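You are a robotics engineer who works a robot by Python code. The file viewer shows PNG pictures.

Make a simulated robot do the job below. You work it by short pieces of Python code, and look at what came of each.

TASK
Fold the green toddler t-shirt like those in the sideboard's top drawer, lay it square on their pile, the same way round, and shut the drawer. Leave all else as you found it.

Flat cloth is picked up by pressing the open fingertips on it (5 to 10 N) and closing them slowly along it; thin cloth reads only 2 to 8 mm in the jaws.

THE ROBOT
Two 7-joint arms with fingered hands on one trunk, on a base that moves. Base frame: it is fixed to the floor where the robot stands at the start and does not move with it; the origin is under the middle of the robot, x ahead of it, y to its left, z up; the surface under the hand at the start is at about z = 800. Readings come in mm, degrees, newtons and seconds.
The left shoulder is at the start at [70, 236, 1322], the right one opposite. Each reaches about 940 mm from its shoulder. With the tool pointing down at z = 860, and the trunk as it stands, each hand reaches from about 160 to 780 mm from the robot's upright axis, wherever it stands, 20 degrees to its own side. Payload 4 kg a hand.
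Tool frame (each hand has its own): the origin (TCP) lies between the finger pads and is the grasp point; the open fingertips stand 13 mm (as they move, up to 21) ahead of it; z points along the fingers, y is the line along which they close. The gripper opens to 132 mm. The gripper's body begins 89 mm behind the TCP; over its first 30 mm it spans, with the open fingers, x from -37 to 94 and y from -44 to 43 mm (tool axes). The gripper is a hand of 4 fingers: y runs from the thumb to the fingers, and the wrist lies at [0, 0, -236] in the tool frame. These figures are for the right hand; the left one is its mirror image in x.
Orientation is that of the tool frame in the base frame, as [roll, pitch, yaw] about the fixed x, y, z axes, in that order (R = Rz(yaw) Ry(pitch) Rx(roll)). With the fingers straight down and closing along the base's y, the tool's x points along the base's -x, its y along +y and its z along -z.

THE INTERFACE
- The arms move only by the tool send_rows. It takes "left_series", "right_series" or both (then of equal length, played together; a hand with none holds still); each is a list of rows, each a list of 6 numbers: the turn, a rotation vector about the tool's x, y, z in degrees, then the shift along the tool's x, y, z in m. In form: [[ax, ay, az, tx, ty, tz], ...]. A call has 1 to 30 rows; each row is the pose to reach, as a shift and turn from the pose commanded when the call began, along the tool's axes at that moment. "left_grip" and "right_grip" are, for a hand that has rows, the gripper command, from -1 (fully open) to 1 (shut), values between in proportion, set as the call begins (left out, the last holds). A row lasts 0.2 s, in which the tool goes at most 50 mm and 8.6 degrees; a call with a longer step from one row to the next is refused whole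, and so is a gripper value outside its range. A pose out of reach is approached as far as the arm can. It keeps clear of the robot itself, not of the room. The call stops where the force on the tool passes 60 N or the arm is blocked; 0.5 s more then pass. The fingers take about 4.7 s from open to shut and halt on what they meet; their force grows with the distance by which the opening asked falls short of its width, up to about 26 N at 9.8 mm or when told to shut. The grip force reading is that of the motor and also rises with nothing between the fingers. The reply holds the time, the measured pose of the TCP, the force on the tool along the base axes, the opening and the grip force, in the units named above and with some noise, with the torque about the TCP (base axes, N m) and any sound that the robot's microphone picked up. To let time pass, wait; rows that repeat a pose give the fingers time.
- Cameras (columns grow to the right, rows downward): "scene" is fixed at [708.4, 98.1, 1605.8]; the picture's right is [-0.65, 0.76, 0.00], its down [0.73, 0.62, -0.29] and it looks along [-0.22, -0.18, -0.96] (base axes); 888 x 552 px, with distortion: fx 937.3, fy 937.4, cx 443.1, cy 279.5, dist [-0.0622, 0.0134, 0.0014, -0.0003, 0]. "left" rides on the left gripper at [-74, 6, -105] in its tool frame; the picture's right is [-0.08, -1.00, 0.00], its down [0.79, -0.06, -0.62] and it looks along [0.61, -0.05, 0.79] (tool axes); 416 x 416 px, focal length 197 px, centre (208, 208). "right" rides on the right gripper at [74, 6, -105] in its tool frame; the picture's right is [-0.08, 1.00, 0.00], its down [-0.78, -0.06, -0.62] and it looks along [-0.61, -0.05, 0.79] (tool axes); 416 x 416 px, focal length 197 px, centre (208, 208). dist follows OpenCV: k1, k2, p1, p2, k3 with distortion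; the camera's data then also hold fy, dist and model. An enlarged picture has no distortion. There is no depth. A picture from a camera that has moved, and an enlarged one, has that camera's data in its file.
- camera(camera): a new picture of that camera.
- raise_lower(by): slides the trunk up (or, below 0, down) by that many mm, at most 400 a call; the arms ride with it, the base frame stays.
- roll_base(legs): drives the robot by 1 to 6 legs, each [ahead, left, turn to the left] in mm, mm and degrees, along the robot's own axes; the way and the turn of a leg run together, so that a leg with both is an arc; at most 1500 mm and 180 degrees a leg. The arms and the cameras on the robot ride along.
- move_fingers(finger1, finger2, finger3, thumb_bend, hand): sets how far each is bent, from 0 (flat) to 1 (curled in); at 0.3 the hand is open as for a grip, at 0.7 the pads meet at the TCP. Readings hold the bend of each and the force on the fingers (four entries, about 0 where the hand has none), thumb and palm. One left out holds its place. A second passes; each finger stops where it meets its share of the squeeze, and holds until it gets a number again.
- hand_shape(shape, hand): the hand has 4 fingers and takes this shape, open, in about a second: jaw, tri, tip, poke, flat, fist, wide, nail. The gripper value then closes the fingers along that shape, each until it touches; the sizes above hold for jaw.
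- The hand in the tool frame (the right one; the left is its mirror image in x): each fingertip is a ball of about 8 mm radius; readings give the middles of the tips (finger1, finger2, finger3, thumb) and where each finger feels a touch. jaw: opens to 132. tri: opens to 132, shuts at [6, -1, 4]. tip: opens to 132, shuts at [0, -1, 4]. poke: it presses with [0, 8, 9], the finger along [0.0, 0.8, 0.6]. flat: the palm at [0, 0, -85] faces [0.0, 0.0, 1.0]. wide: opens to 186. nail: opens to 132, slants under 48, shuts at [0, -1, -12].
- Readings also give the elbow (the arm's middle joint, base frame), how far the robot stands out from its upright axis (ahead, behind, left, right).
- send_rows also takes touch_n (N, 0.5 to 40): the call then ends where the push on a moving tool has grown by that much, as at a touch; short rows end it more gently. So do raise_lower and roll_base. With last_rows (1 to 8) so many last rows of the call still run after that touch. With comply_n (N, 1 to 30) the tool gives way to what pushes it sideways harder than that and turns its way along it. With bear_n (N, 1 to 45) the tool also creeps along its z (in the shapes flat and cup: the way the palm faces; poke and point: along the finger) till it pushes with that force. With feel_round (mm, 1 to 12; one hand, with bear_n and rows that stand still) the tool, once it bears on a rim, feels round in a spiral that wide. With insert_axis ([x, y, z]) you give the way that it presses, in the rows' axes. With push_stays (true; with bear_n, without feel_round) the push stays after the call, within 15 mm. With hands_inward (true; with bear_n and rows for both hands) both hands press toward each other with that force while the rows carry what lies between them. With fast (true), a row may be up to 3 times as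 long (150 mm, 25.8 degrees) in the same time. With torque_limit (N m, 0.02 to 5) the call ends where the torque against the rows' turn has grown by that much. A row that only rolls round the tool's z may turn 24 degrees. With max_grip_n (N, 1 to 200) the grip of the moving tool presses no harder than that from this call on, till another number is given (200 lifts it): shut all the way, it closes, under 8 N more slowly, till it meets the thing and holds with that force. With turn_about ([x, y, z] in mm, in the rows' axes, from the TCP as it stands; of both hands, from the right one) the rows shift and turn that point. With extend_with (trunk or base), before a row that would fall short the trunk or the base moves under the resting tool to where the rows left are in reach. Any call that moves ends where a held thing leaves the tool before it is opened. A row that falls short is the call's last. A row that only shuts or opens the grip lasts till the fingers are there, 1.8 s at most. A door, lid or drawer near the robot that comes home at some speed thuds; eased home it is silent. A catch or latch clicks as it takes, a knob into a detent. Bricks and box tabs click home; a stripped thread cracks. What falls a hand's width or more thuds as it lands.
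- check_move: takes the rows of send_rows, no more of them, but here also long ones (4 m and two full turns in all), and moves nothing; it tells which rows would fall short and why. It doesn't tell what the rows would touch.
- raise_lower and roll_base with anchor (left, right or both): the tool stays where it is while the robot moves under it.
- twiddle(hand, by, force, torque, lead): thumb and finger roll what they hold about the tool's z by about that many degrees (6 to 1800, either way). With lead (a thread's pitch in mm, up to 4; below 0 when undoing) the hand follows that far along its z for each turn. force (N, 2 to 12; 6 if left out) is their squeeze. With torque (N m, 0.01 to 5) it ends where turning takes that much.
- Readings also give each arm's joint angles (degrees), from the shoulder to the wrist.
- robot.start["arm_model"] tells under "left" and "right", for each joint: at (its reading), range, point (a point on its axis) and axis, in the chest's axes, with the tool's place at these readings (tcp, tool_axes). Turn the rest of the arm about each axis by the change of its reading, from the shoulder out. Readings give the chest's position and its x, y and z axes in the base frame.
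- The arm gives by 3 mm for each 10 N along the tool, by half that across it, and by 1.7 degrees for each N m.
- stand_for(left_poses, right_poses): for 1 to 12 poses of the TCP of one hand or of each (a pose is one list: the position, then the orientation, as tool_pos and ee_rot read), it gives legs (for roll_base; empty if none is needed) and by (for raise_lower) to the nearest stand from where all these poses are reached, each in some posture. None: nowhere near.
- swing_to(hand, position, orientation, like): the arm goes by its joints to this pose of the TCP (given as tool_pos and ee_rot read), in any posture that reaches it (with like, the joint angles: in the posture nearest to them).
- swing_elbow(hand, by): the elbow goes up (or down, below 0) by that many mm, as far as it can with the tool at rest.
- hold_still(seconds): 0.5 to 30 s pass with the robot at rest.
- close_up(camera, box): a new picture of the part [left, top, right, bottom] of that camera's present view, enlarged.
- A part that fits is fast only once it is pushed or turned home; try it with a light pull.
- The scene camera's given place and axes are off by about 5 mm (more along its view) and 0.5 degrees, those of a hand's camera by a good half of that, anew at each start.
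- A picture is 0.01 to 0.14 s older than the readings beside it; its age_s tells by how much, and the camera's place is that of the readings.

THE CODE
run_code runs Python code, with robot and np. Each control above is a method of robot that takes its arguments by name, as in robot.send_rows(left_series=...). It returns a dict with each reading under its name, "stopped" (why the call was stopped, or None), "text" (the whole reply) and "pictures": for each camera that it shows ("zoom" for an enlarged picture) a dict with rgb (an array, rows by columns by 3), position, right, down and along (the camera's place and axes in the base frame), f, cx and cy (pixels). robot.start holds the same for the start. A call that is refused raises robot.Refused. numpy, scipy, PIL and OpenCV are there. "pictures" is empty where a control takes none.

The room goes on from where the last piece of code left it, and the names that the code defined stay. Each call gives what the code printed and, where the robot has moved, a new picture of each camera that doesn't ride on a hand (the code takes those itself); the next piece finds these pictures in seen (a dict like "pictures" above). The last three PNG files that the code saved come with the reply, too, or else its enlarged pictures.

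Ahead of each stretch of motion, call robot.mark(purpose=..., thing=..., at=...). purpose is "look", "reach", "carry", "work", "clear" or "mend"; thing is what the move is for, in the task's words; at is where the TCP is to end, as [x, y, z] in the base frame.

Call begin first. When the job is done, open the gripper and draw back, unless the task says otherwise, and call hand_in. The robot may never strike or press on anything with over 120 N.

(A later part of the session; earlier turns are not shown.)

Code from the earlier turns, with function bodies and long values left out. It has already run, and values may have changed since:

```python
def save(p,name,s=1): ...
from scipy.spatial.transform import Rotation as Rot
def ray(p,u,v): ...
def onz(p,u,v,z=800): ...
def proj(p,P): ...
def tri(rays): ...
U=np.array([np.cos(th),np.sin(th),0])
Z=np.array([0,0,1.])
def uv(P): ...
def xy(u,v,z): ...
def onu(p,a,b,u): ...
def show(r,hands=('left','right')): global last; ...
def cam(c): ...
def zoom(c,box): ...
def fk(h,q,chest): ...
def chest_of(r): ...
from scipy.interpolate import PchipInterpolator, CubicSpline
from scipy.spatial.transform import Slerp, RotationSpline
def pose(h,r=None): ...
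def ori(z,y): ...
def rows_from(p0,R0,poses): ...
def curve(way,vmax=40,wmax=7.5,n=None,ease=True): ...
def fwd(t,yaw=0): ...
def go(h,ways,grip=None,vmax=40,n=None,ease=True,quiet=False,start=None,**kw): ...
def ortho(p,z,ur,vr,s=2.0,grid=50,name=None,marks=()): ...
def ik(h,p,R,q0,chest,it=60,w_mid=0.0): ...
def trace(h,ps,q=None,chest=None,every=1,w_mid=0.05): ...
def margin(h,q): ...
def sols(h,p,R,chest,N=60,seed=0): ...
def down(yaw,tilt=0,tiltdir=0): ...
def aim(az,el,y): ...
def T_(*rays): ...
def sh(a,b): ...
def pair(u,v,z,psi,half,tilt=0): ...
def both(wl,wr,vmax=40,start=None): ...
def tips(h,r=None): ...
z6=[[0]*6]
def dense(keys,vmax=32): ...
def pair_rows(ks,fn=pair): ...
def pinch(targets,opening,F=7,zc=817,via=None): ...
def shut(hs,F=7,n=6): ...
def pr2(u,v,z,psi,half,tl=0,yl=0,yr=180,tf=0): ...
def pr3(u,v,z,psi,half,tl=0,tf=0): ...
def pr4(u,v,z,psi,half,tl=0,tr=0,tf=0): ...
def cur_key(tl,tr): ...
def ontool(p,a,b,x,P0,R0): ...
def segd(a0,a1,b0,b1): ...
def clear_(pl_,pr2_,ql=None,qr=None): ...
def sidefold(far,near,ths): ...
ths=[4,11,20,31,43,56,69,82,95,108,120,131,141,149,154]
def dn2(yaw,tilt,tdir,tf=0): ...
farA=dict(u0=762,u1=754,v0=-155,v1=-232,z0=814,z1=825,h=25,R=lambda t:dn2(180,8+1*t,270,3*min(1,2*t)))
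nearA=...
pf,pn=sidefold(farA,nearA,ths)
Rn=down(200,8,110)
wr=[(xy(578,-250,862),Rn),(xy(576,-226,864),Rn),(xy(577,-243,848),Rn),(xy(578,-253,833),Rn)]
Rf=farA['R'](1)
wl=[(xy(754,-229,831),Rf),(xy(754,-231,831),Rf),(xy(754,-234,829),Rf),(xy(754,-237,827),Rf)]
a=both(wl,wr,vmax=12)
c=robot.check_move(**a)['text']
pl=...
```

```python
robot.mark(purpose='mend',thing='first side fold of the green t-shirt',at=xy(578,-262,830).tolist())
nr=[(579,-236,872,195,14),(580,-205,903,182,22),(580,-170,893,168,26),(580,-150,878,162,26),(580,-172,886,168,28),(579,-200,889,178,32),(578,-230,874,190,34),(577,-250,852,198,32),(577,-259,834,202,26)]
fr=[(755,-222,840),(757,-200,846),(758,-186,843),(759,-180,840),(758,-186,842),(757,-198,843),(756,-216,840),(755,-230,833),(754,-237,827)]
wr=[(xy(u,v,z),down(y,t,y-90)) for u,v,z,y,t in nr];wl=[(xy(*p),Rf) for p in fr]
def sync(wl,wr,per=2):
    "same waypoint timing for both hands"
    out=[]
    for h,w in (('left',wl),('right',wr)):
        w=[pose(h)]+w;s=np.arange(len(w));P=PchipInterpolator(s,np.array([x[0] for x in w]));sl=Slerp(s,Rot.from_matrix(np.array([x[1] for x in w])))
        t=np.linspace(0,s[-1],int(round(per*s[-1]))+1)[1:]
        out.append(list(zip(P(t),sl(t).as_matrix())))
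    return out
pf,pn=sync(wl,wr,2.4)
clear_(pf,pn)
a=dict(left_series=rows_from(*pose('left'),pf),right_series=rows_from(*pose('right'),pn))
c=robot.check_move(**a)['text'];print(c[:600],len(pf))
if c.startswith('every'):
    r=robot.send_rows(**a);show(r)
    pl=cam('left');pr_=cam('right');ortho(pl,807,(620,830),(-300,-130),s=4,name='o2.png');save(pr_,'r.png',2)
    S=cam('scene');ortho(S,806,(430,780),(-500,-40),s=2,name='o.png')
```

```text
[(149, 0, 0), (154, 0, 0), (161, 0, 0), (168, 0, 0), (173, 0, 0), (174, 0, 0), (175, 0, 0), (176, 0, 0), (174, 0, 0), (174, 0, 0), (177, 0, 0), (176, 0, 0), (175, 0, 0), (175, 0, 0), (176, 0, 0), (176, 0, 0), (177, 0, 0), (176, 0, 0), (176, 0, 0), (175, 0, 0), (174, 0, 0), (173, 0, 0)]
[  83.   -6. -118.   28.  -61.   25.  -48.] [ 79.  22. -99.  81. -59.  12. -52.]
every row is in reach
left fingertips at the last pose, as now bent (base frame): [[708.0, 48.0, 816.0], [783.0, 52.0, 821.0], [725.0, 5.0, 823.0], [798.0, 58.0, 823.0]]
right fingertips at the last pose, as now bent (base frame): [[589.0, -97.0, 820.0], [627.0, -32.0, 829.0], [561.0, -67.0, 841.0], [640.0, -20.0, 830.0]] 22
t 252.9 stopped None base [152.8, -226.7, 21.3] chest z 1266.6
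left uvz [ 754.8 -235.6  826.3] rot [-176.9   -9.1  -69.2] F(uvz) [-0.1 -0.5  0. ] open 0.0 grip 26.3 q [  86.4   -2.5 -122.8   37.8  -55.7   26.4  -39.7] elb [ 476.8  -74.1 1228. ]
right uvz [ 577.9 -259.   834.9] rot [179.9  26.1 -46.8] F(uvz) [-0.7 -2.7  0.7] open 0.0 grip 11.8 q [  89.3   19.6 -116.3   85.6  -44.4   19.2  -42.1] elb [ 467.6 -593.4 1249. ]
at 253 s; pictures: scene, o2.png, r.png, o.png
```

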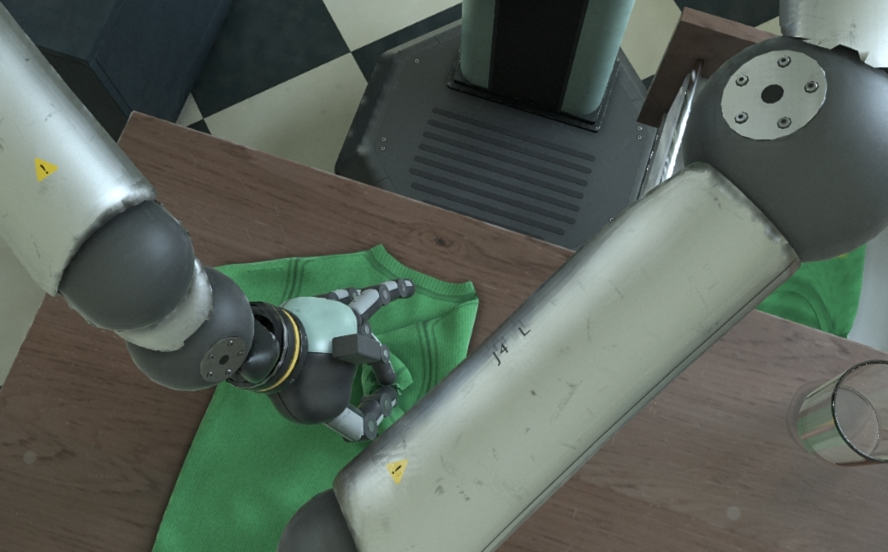

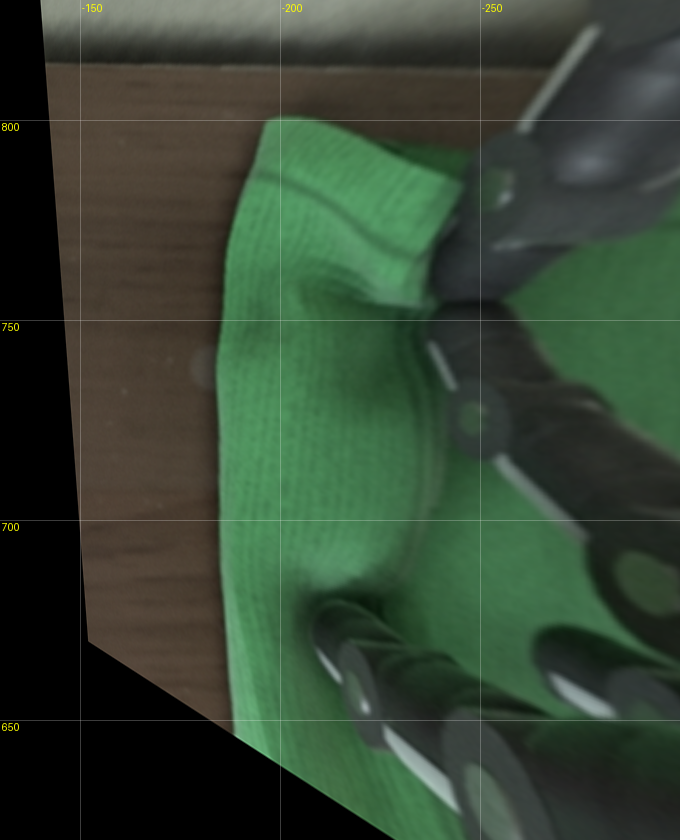

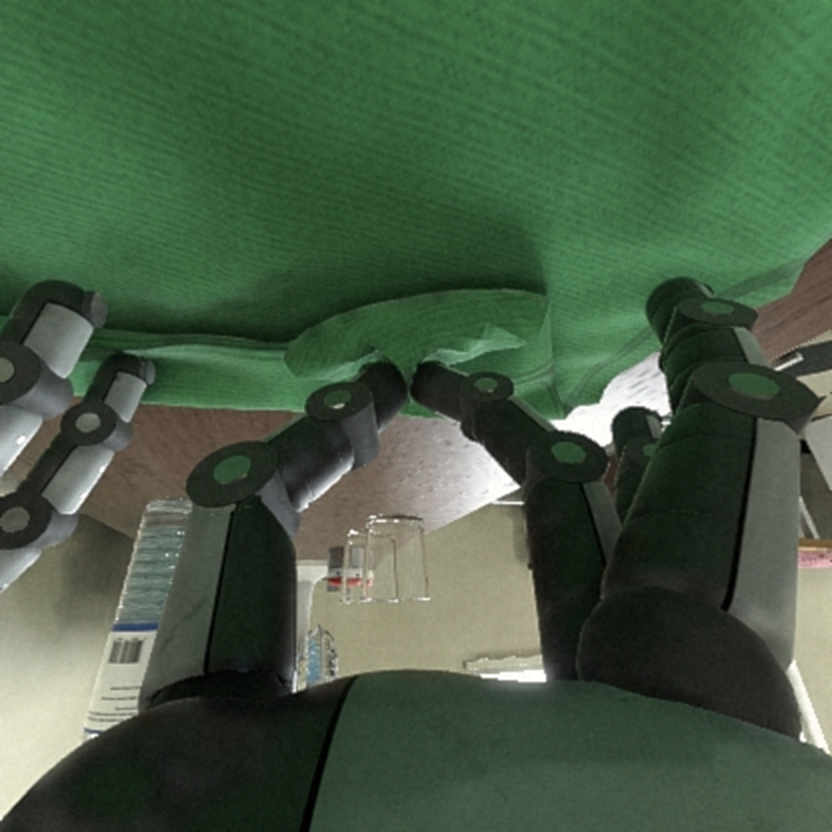

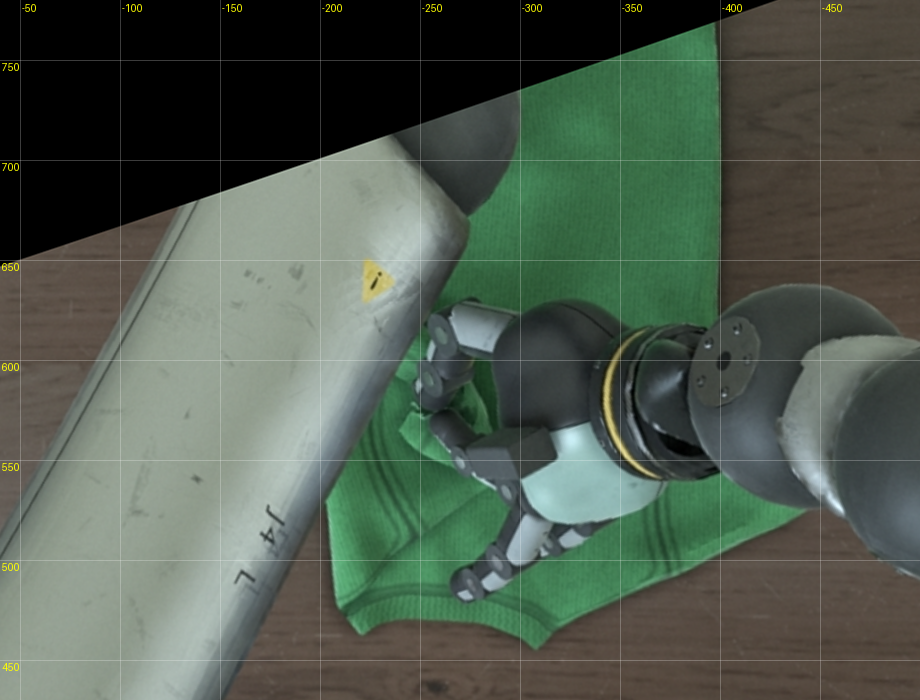

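```python
robot.mark(purpose='work',thing='first side fold of the green t-shirt',at=xy(752,-249,826).tolist())
Rf=dn2(180,10,270,3)
a=both([(xy(752,-249,826),Rf)],[(xy(575,-259,832),down(200,28,110))],vmax=8)
c=robot.check_move(**a)['text'];print(c[:100])
if c.startswith('every'):
    r=robot.send_rows(**a);show(r)
    robot.mark(purpose='clear',thing='green t-shirt',at=xy(560,-100,930).tolist())
    r=robot.send_rows(left_series=z6*3,right_series=z6*3,left_grip=1-23/66,right_grip=1-23/66)
    wl=[(xy(750,-247,868),dn2(180,10,270,4)),(xy(660,-150,915),down(180,8,270)),(xy(560,-85,930),down(180,6,270))]
    wr=[(xy(578,-275,865),down(198,26,108)),(xy(550,-370,910),down(186,14,96)),(xy(520,-430,920),down(180,6,90))]
    a=both(wl,wr,vmax=32);c=robot.check_move(**a)['text'];print(c[:100])
    if c.startswith('every'):
        r=robot.send_rows(**a);show(r)
        pl=cam('left');pr_=cam('right');save(pl,'l.png',2);save(pr_,'r.png',2)
        S=cam('scene');ortho(S,806,(430,780),(-500,-40),s=2,name='o.png')
```

```text
every row is in reach
left fingertips at the last pose, as now bent (base frame): [[711.0, 34.0, 815
t 254.4 stopped None base [152.8, -226.7, 21.3] chest z 1266.6
left uvz [ 751.7 -249.4  826. ] rot [-176.7  -10.   -69.2] F(uvz) [ 0.3 -0.2  0. ] open 0.0 grip 25.9 q [  86.2   -2.8 -121.7   38.5  -55.3   25.4  -38.9] elb [ 476.8  -76.3 1226.9]
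right uvz [ 574.6 -258.3  831.3] rot [-179.7   27.7  -48.2] F(uvz) [-0.4 -3.   0.4] open 0.0 grip 12.1 q [  88.    21.2 -115.6   86.8  -42.9   18.2  -41.4] elb [ 465.  -603.4 1242.1]
every row is in reach
left fingertips at the last pose, as now bent (base frame): [[448.0, 109.0, 94
t 259.6 stopped None base [152.8, -226.7, 21.3] chest z 1265.4
left uvz [560.  -85.  930.4] rot [179.9  -6.  -68.4] F(uvz) [ 0.3 -0.4 -0.1] open 22.3 grip 0.0 q [ 103.3   41.9 -112.1  110.   -68.8    7.   -22.2] elb [ 406.9  177.7 1318.1]
right uvz [ 519.6 -430.1  919.6] rot [-179.9    6.4  -68.8] F(uvz) [ 0.3 -0.8 -0.2] open 24.0 grip 0.1 q [ 106.2   40.6 -117.5  118.3  -63.2    4.3  -14.2] elb [ 406.7 -708.1 1330. ]
at 260 s; pictures: scene, l.png, r.png, o.png
```

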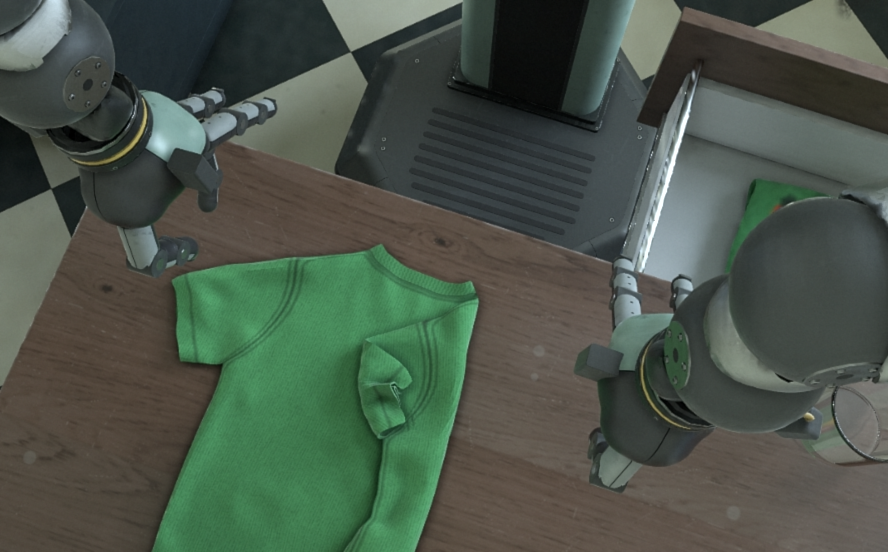

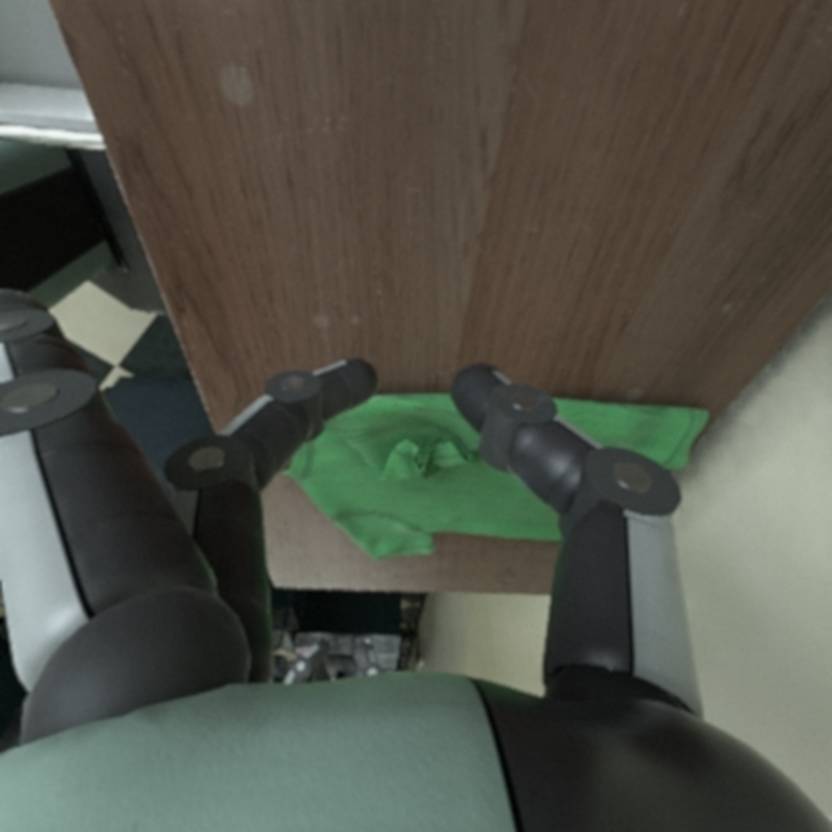

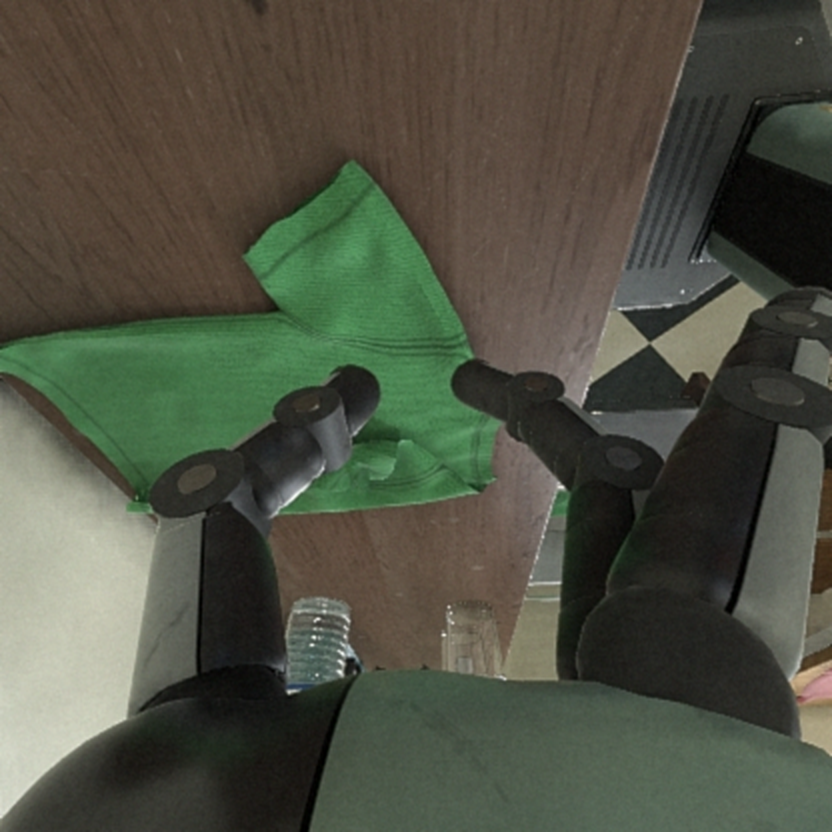

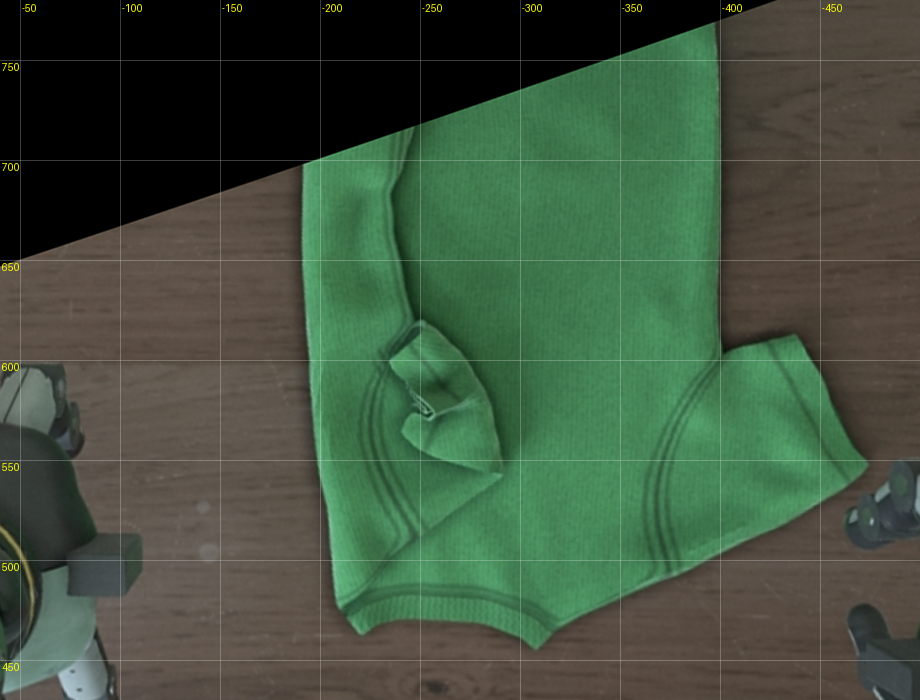

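```python
robot.mark(purpose='work',thing='cuff of the first side fold',at=xy(612,-338,819).tolist())
Rs=down(203,8,113)
w=[(xy(545,-290,880),down(195,8,105)),(xy(565,-218,838),Rs),(xy(566,-219,819),Rs)]
a=dict(right_series=rows_from(*pose('right'),curve([pose('right')]+w,vmax=30)));c=robot.check_move(**a)['text'];print(c[:100])
if c.startswith('every'):
    r=robot.send_rows(**a);show(r,['right'])
    r=go('right',[(xy(585,-265,818.5),Rs),(xy(608,-330,818),Rs),(xy(612,-345,822),Rs),(xy(590,-375,860),down(190,8,100))],vmax=15)
    S=cam('scene');ortho(S,806,(430,780),(-500,-40),s=2,name='o.png');save(cam('right'),'r.png',2)
```

```text
every row is in reach
right fingertips at the last pose, as now bent (base frame): [[552.0, -85.0, 8
t 263.0 stopped None base [152.8, -226.7, 21.3] chest z 1264.7
right uvz [ 565.7 -219.8  817.9] rot [179.8   7.5 -45.6] F(uvz) [-0.1 -1.   0.3] open 24.0 grip 0.1 q [  92.1    2.6 -119.2   82.4  -54.9    9.7  -31.6] elb [ 480.5 -492.4 1263.1]
t 267.2 stopped None base [152.8, -226.7, 21.2] chest z 1265.4
right uvz [ 590.5 -375.   858.7] rot [179.9   8.1 -58.5] F(uvz) [ 0.2 -1.2  0. ] open 24.0 grip 0.1 q [  98.7   26.  -120.7   96.2  -55.5    9.   -30.1] elb [ 453.9 -631.1 1298.9]
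at 267 s; pictures: scene, o.png, r.png
```

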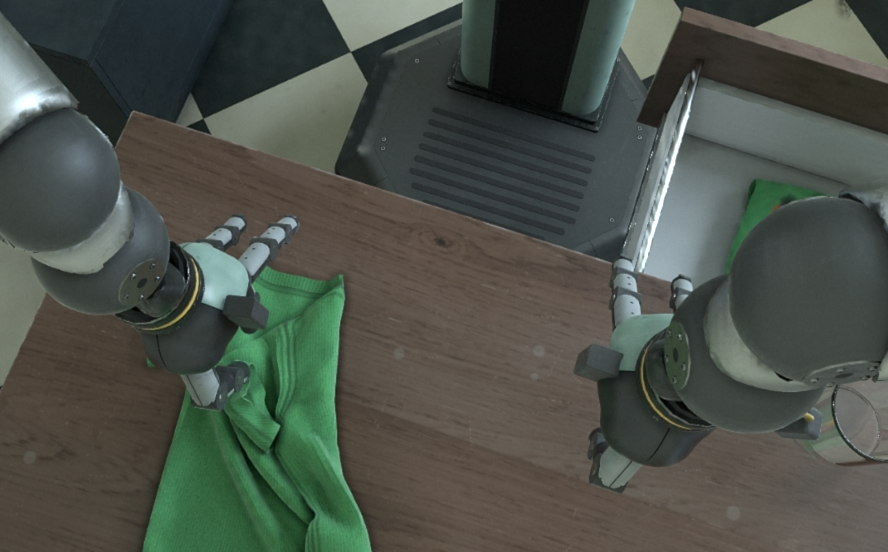

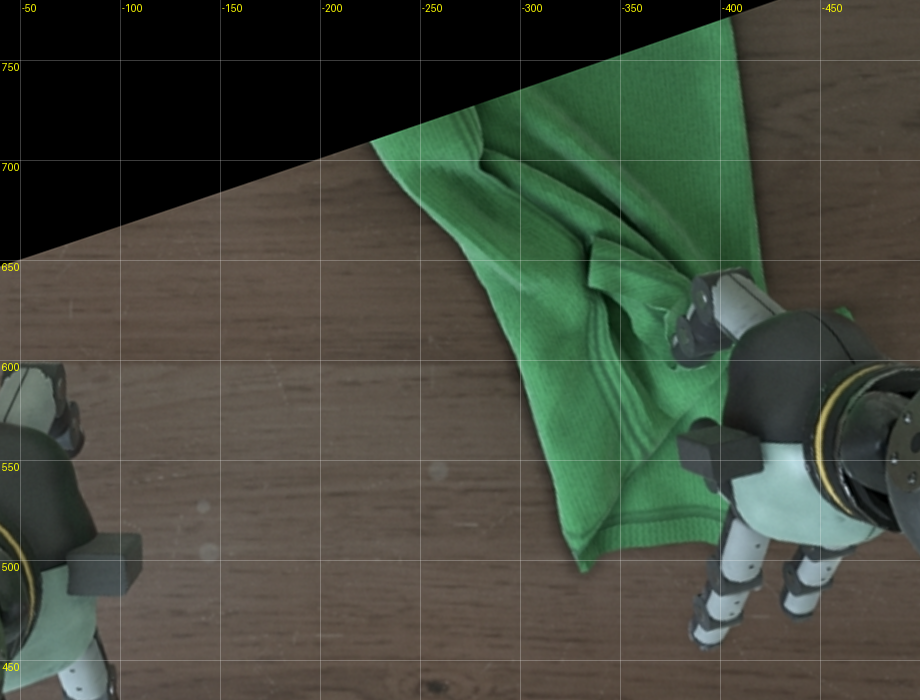

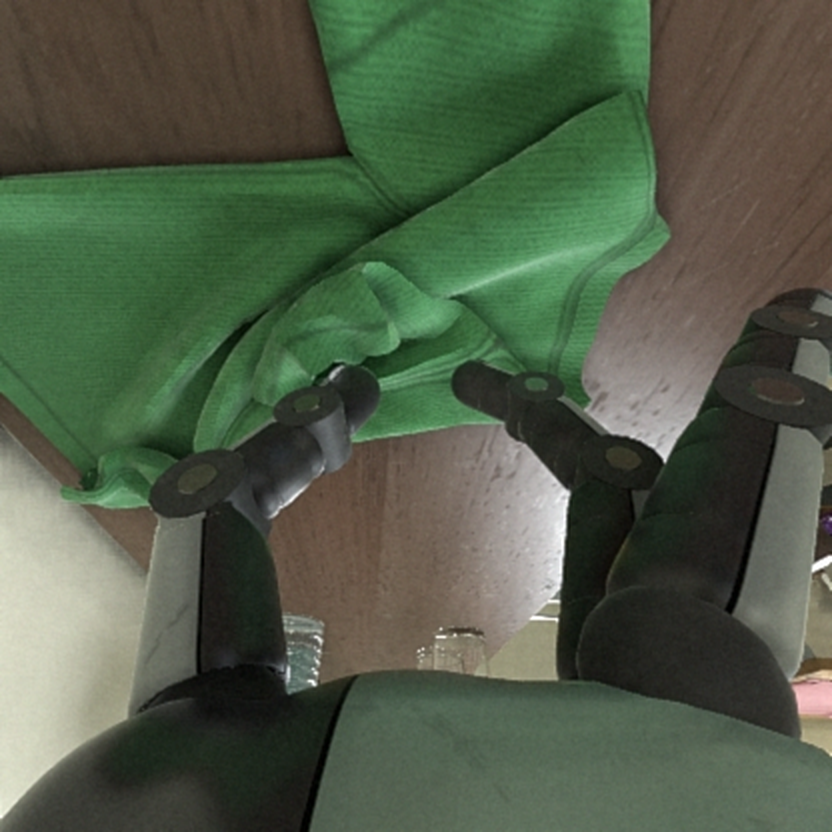

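```python
pr_=cam('right');ortho(pr_,804,(460,830),(-520,-170),s=2.4,name='o.png')
pl=cam('left');save(zoom('left',[150,180,380,320]),'z.png',2)
save(zoom('scene',[130,250,400,552]),'z2.png',1)
```

```text
at 267 s; pictures: o.png, z.png, z2.png
```

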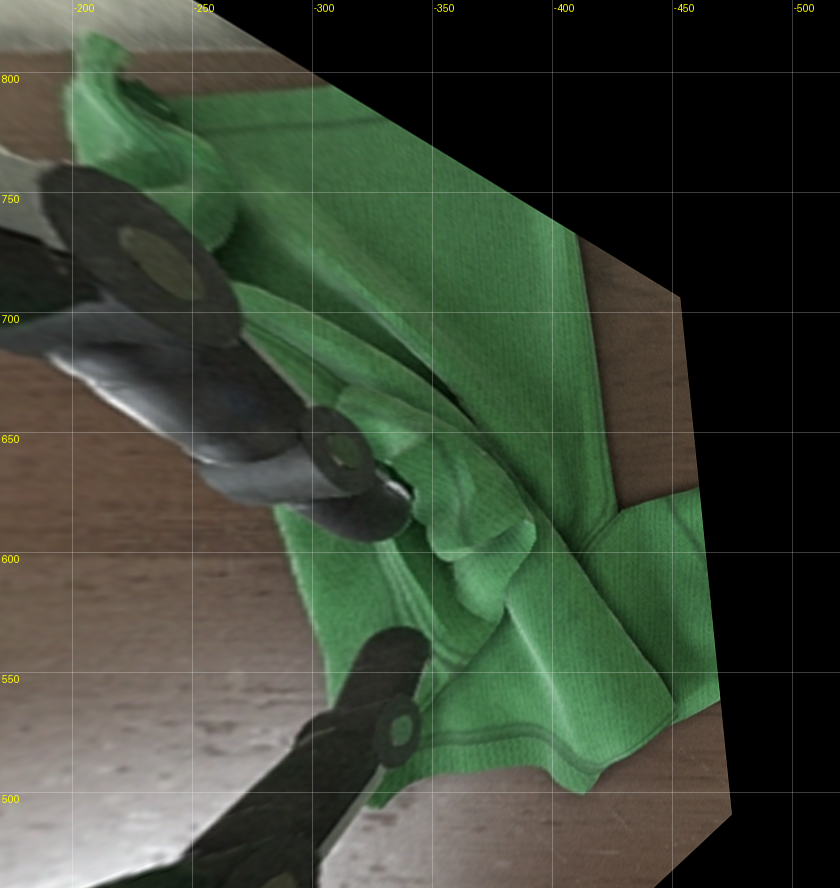

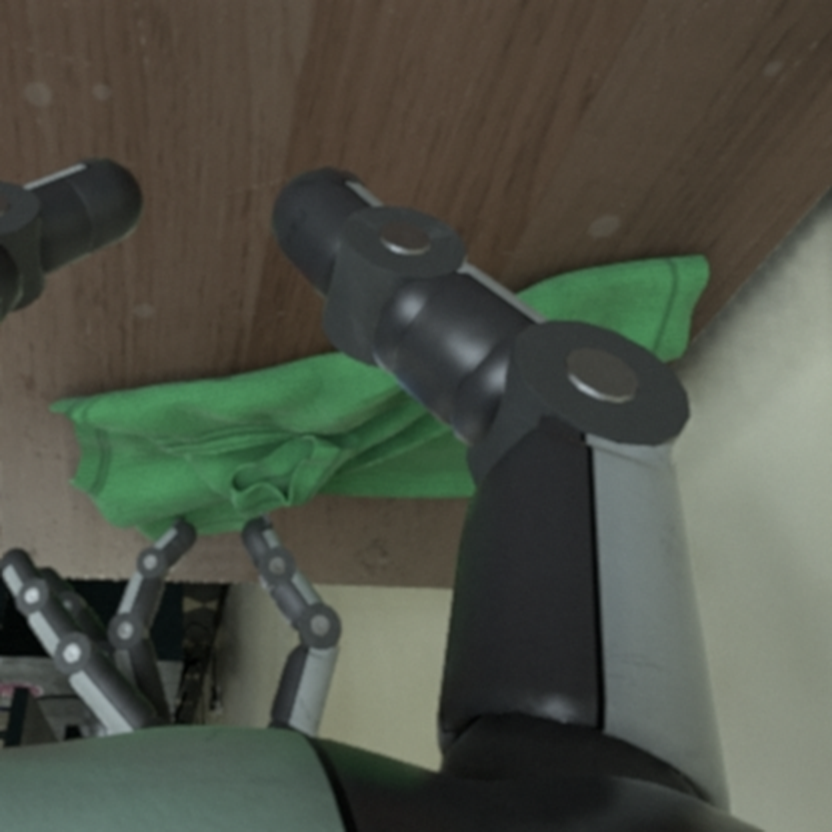

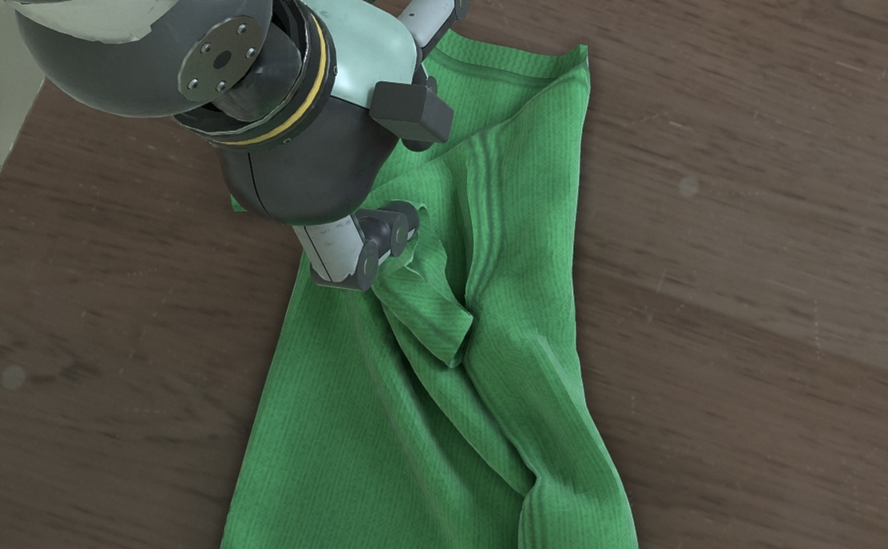

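```python
robot.mark(purpose='mend',thing='pleat in the green t-shirt',at=xy(534,-230,816).tolist())
RL=down(195,7,285);RR=down(180,8,90)
wl=[(xy(562,-260,885),down(190,7,280)),(xy(565.5,-337,845),RL),(xy(565.5,-339.5,828),RL)]
wr=[(xy(591,-430,858),RR),(xy(592,-453,842),RR),(xy(592,-455,826),RR)]
a=both(wl,wr,vmax=32);c=robot.check_move(**a)['text'];print(c[:100])
if c.startswith('every'):
    r=robot.send_rows(**a);show(r)
    a={}
    for h,(u,v,zc,R) in {'left':(565.5,-339.5,819,RL),'right':(592,-455,816,RR)}.items():
        rr=rows_from(*pose(h),curve([pose(h),(xy(u,v,zc),R)],n=2));a[h+'_series']=rr+[rr[-1]]*4
    r=robot.send_rows(**a,bear_n=4);show(r)
    print(tips('left'),tips('right'))
    save(cam('left'),'l.png',2);save(cam('right'),'r.png',2)
```

```text
every row is in reach
left fingertips at the last pose, as now bent (base frame): [[553.0, -152.0, 8
t 270.4 stopped None base [152.8, -226.7, 21.2] chest z 1266.6
left uvz [ 564.5 -341.5  829. ] rot [179.8  -7.1 -54. ] F(uvz) [ 0.  -0.4  0.2] open 22.3 grip 0.0 q [  87.4    2.5 -109.9   83.   -62.6   -0.9    5.6] elb [ 481.   -46.5 1240. ]
right uvz [ 592. -455.  826.] rot [179.9   8.2 -68.5] F(uvz) [ 0.3 -1.1 -0.1] open 24.0 grip 0.0 q [  95.6   36.1 -122.8   96.6  -53.1    5.3  -30.4] elb [ 427.9 -686.5 1279. ]
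t 272.1 stopped None base [152.8, -226.7, 21.2] chest z 1266.7
left uvz [ 566.1 -339.6  814.9] rot [-179.8   -7.   -53.5] F(uvz) [-0.7 -0.5  3.3] open 22.6 grip 0.1 q [  86.     2.1 -110.8   81.6  -61.6   -1.9    5. ] elb [ 479.2  -49.1 1230.8]
right uvz [ 591.4 -454.4  813.8] rot [-180.     8.   -68.8] F(uvz) [-0.2 -1.6  4. ] open 21.7 grip 0.1 q [  94.1   35.4 -123.    95.4  -52.3    4.4  -30.5] elb [ 430.5 -683.1 1270.9]
[[ 459.3 -343.1  824.1]
 [ 547.7 -345.3  809.8]
 [ 473.5 -386.6  829.2]
 [ 586.5 -334.6  810.3]] [[ 491.2 -478.4  820.8]
 [ 571.7 -453.7  809. ]
 [ 488.3 -432.3  828.9]
 [ 612.2 -454.1  809.7]]
at 272 s; pictures: scene, l.png, r.png
```

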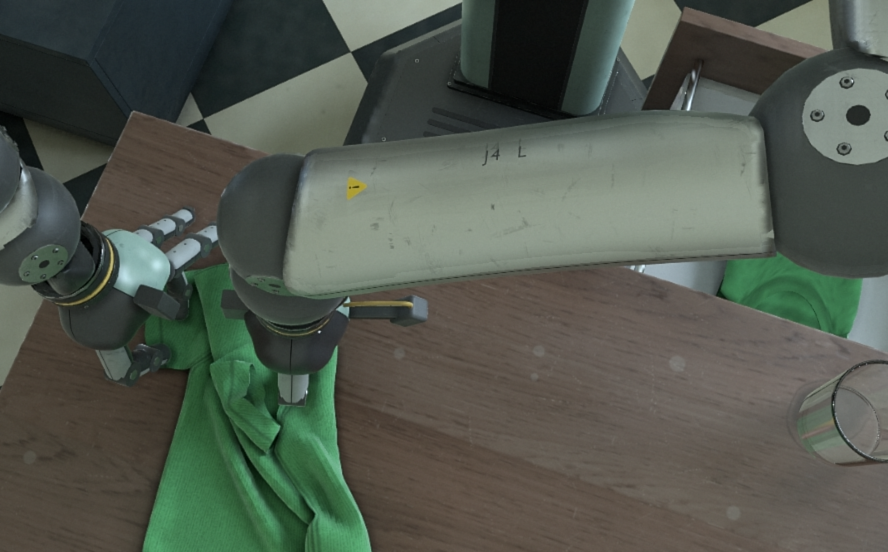

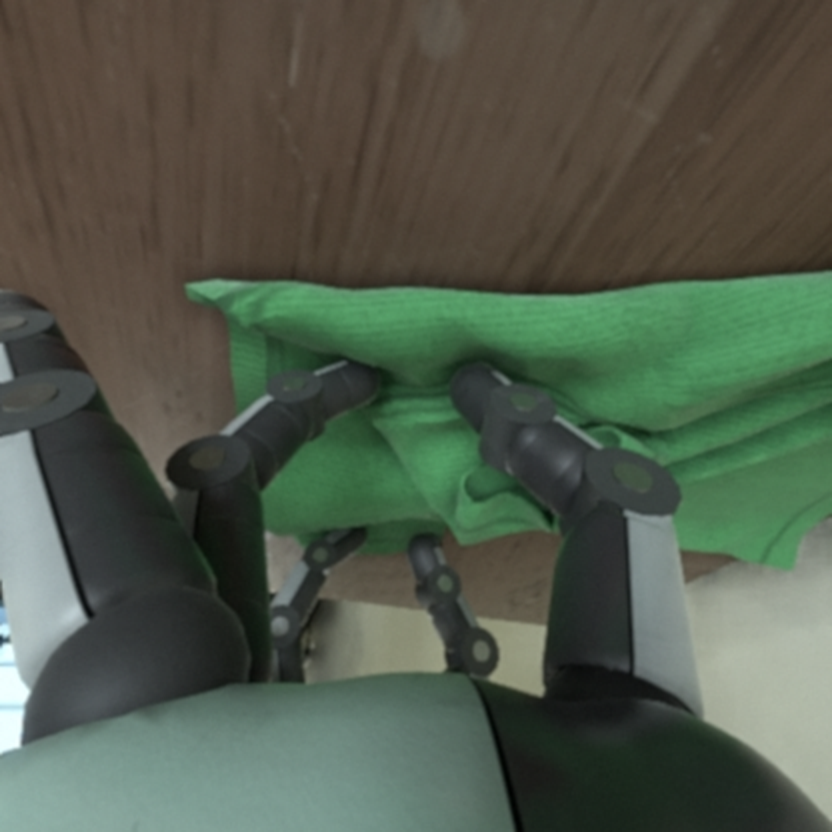

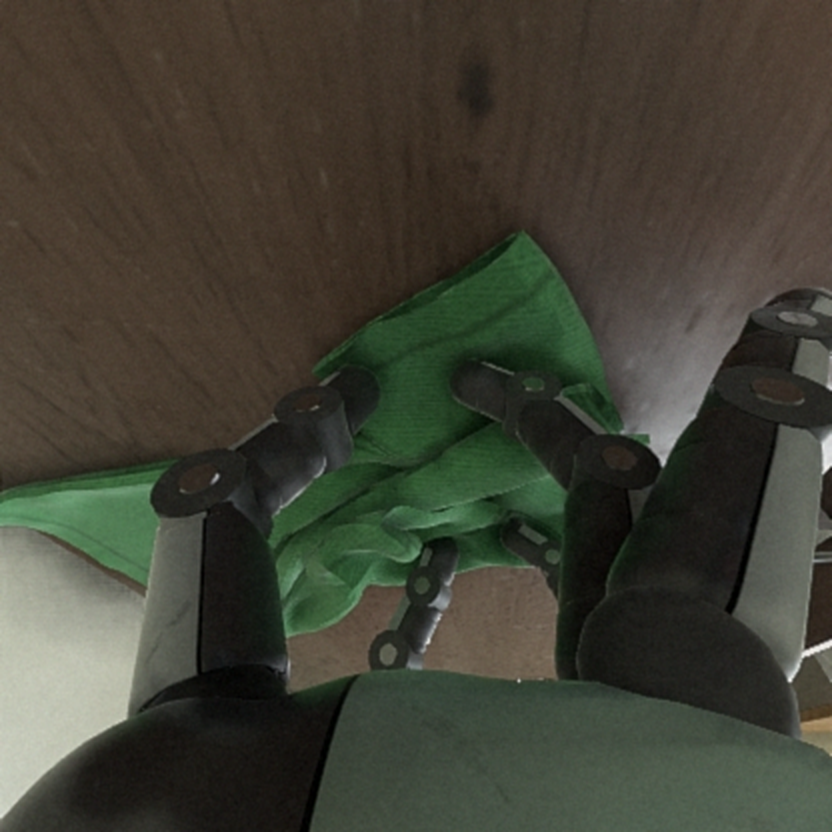

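```python
zl,zr=pose('left')[0][2],pose('right')[0][2]
a=both([(xy(534.5,-229.5,zl),down(190,7,280))],[(xy(574,-429,zr),down(173,8,83))],vmax=12)
r=robot.send_rows(**a,bear_n=4);show(r)
pl=cam('left');pr_=cam('right');save(pl,'l.png',2);save(pr_,'r.png',2)
S=cam('scene');ortho(S,806,(430,780),(-500,-40),s=2,name='o.png')
```

```text
t 275.0 stopped None base [152.8, -226.7, 21.2] chest z 1266.7
left uvz [ 534.2 -231.5  814.8] rot [180.   -7.3 -58.4] F(uvz) [ 1.  -3.2  9.4] open 22.0 grip 0.1 q [  87.5   20.3 -112.8  100.8  -59.7   -6.8   -0.9] elb [ 468.6   61.2 1239.9]
right uvz [ 573.9 -428.5  813.3] rot [-179.8    8.1  -75.4] F(uvz) [ 0.9 -1.2  2.6] open 22.9 grip 0.1 q [  92.6   34.8 -120.6   99.7  -53.2   -0.3  -19.9] elb [ 432.8 -679.7 1264. ]
at 275 s; pictures: scene, l.png, r.png, o.png
```

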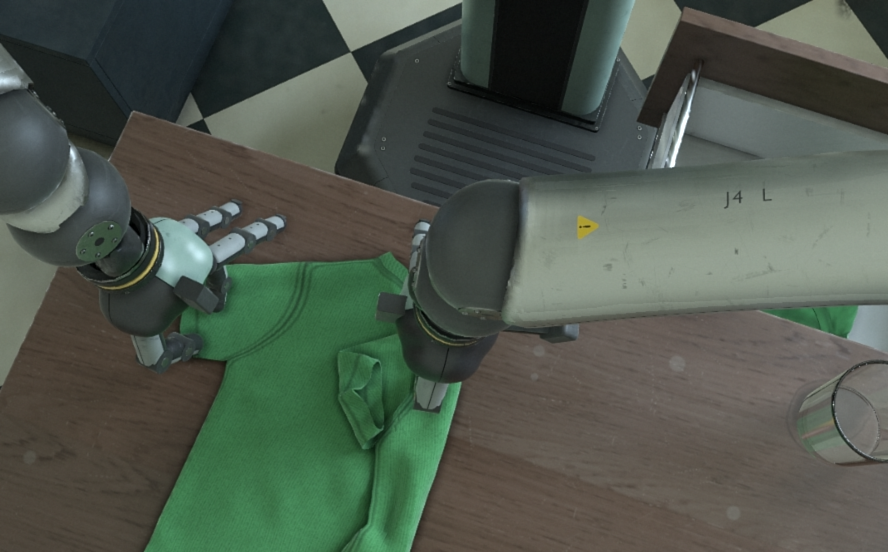

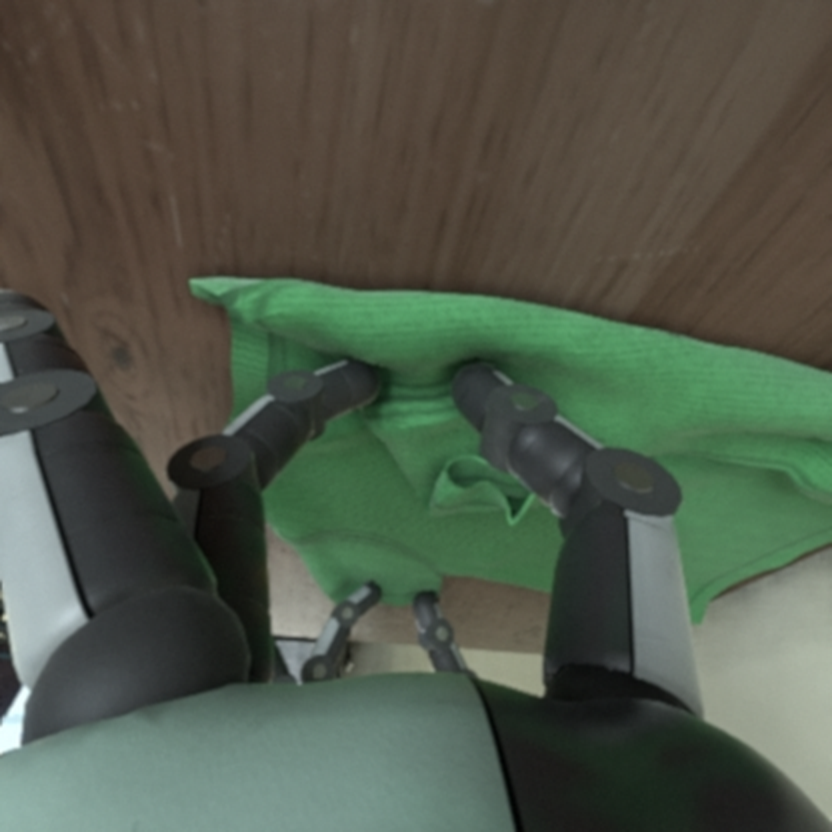

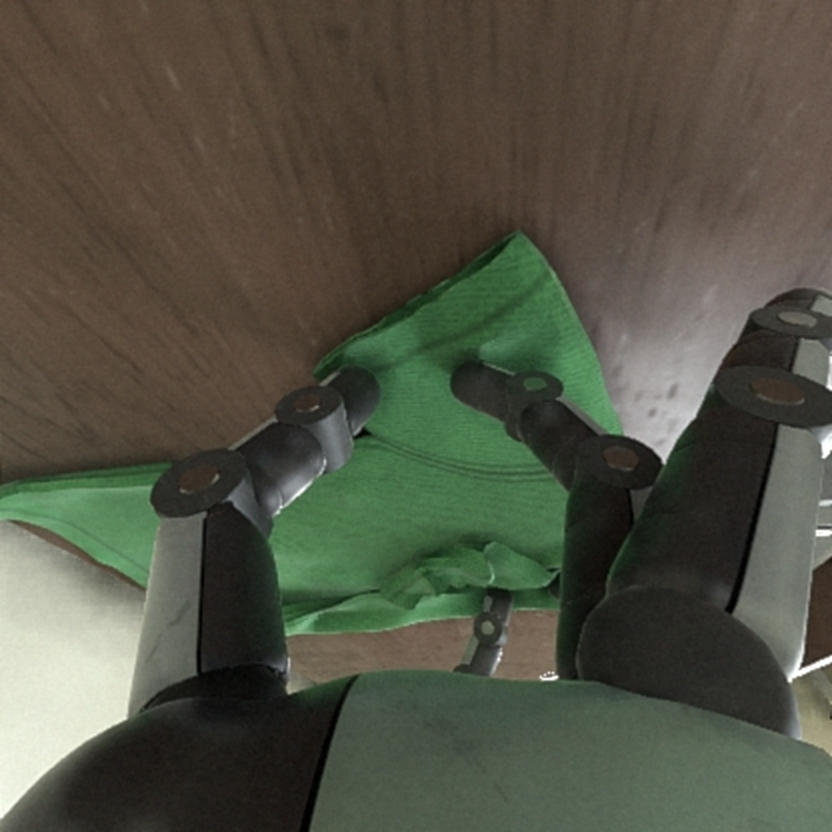

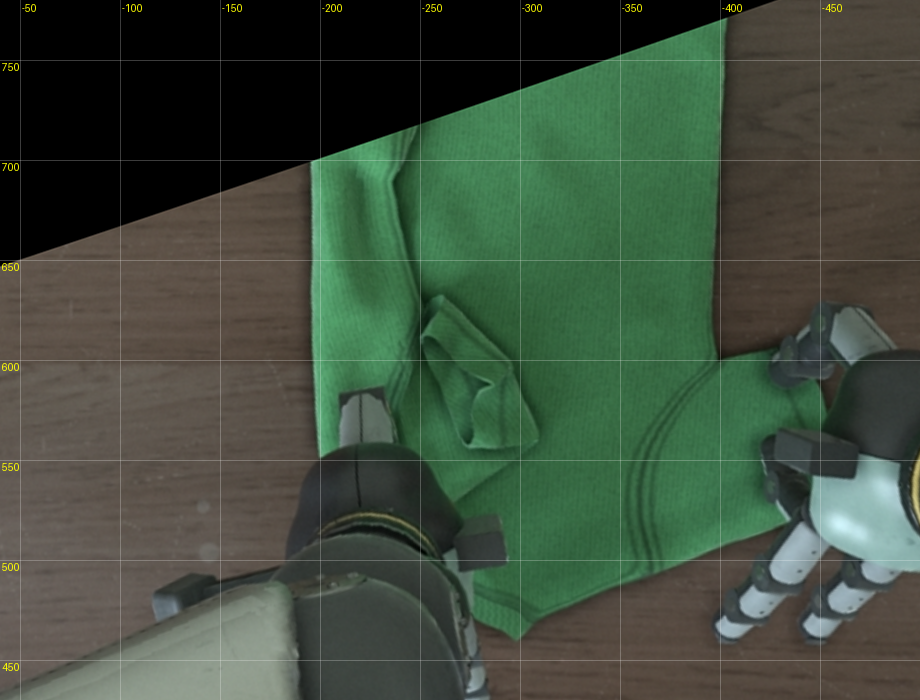

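```python
ortho(pl,806,(440,680),(-330,-160),s=3,name='o2.png')
robot.mark(purpose='work',thing='first side fold of the green t-shirt',at=xy(532,-208,817).tolist())
pL,RLc=pose('left');pR,RRc=pose('right');l=uv(pL);rr_=uv(pR)
wl=[(xy(l[0],l[1]+1,l[2]+1.8),RLc),(xy(l[0]-1,l[1]+12,l[2]+1.8),down(184,7,274)),(xy(l[0]-2,l[1]+23,l[2]+1.8),down(178,7,268))]
wr=[(pR-Z*1.3,RRc)]*3
pf,pn=sync(wl,wr,3)
r=robot.send_rows(left_series=rows_from(pL,RLc,pf),right_series=rows_from(pR,RRc,pn));show(r)
pl=cam('left');ortho(pl,806,(440,680),(-330,-160),s=3,name='o3.png')
S=cam('scene');ortho(S,806,(430,780),(-500,-40),s=2,name='o.png')
```

```text
t 277.2 stopped None base [152.8, -226.7, 21.2] chest z 1266.5
left uvz [ 532.  -208.4  814.7] rot [179.8  -7.1 -70.3] F(uvz) [ 0.3 -2.8  3.9] open 22.2 grip 0.1 q [  89.    23.1 -114.8  101.9  -58.5   -4.2  -14.5] elb [ 463.1   77.5 1248. ]
right uvz [ 573.8 -428.   813.1] rot [-179.8    8.1  -75.3] F(uvz) [ 0.5 -0.7  4.7] open 23.4 grip 0.1 q [  92.6   34.8 -120.6   99.7  -53.2   -0.2  -20. ] elb [ 432.8 -679.7 1264. ]
at 277 s; pictures: scene, o2.png, o3.png, o.png
```

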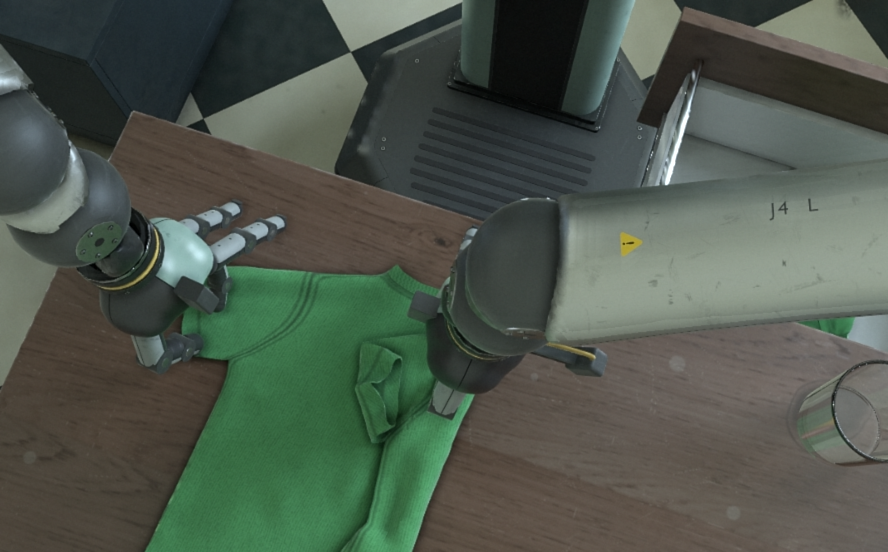

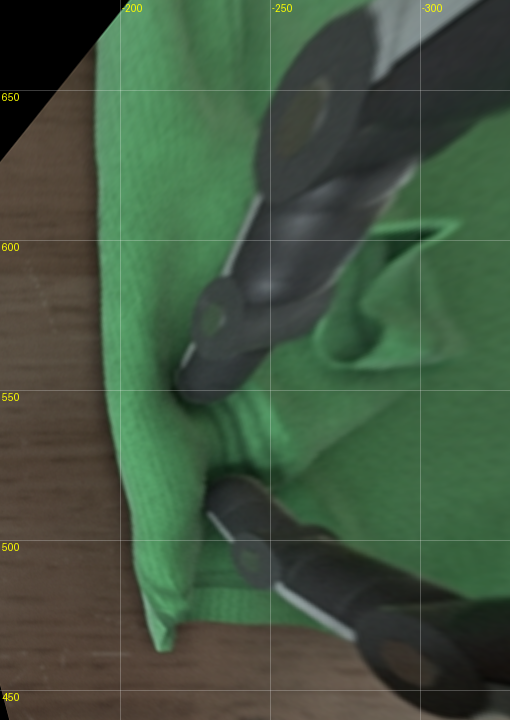

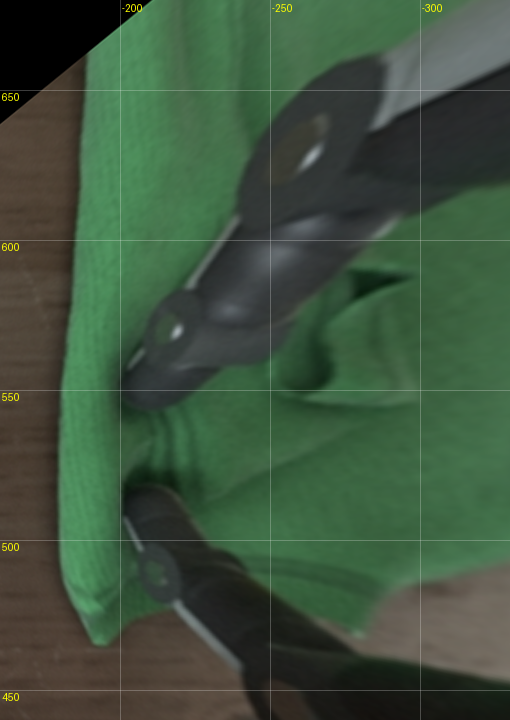

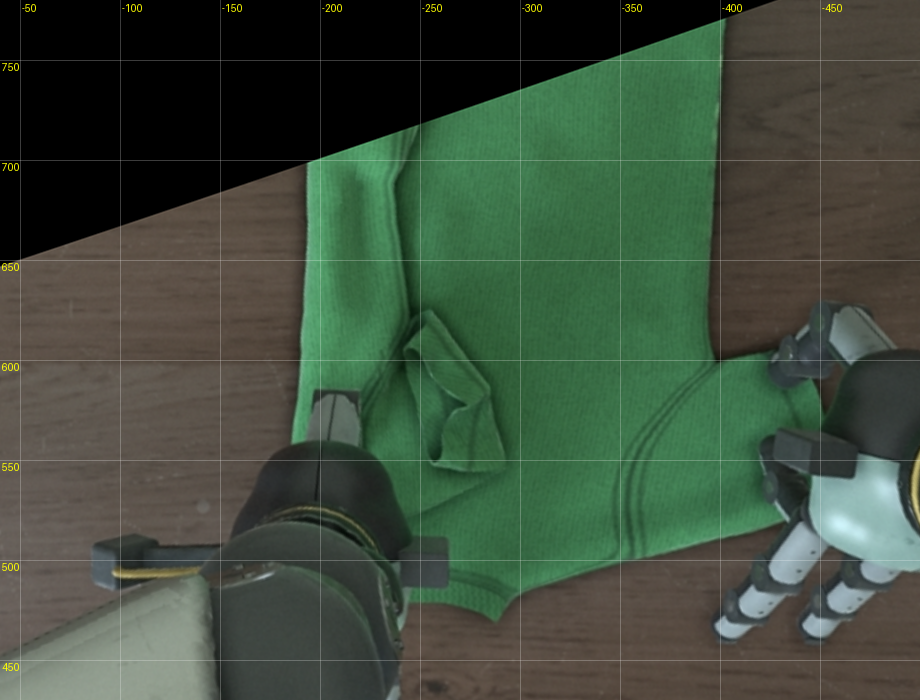

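```python
pL,RLc=pose('left')
ps=[(pL+Z*d,RLc) for d in (0.4,0.8,1.2,1.6,2.0,2.4,2.8,3.2,3.6,4)]
r=robot.send_rows(left_series=rows_from(pL,RLc,ps));show(r)
pl=cam('left');ortho(pl,806,(440,680),(-330,-160),s=3,name='o3.png')
S=cam('scene');ortho(S,806,(430,780),(-500,-40),s=2,name='o.png')
```

```text
t 279.7 stopped None base [152.8, -226.7, 21.3] chest z 1266.5
left uvz [ 531.7 -206.5  816.9] rot [179.7  -6.9 -70.3] F(uvz) [-0.2 -0.5  0.1] open 22.4 grip 0.0 q [  89.2   23.3 -114.7  102.2  -58.9   -4.1  -14.3] elb [ 463.6   78.1 1248.9]
right uvz [ 573.9 -428.   813.3] rot [-179.8    8.1  -75.3] F(uvz) [ 0.4 -1.4  5.4] open 22.0 grip 0.0 q [  92.6   34.9 -120.6   99.8  -53.2   -0.3  -19.9] elb [ 432.8 -679.7 1264. ]
at 280 s; pictures: scene, o3.png, o.png
```

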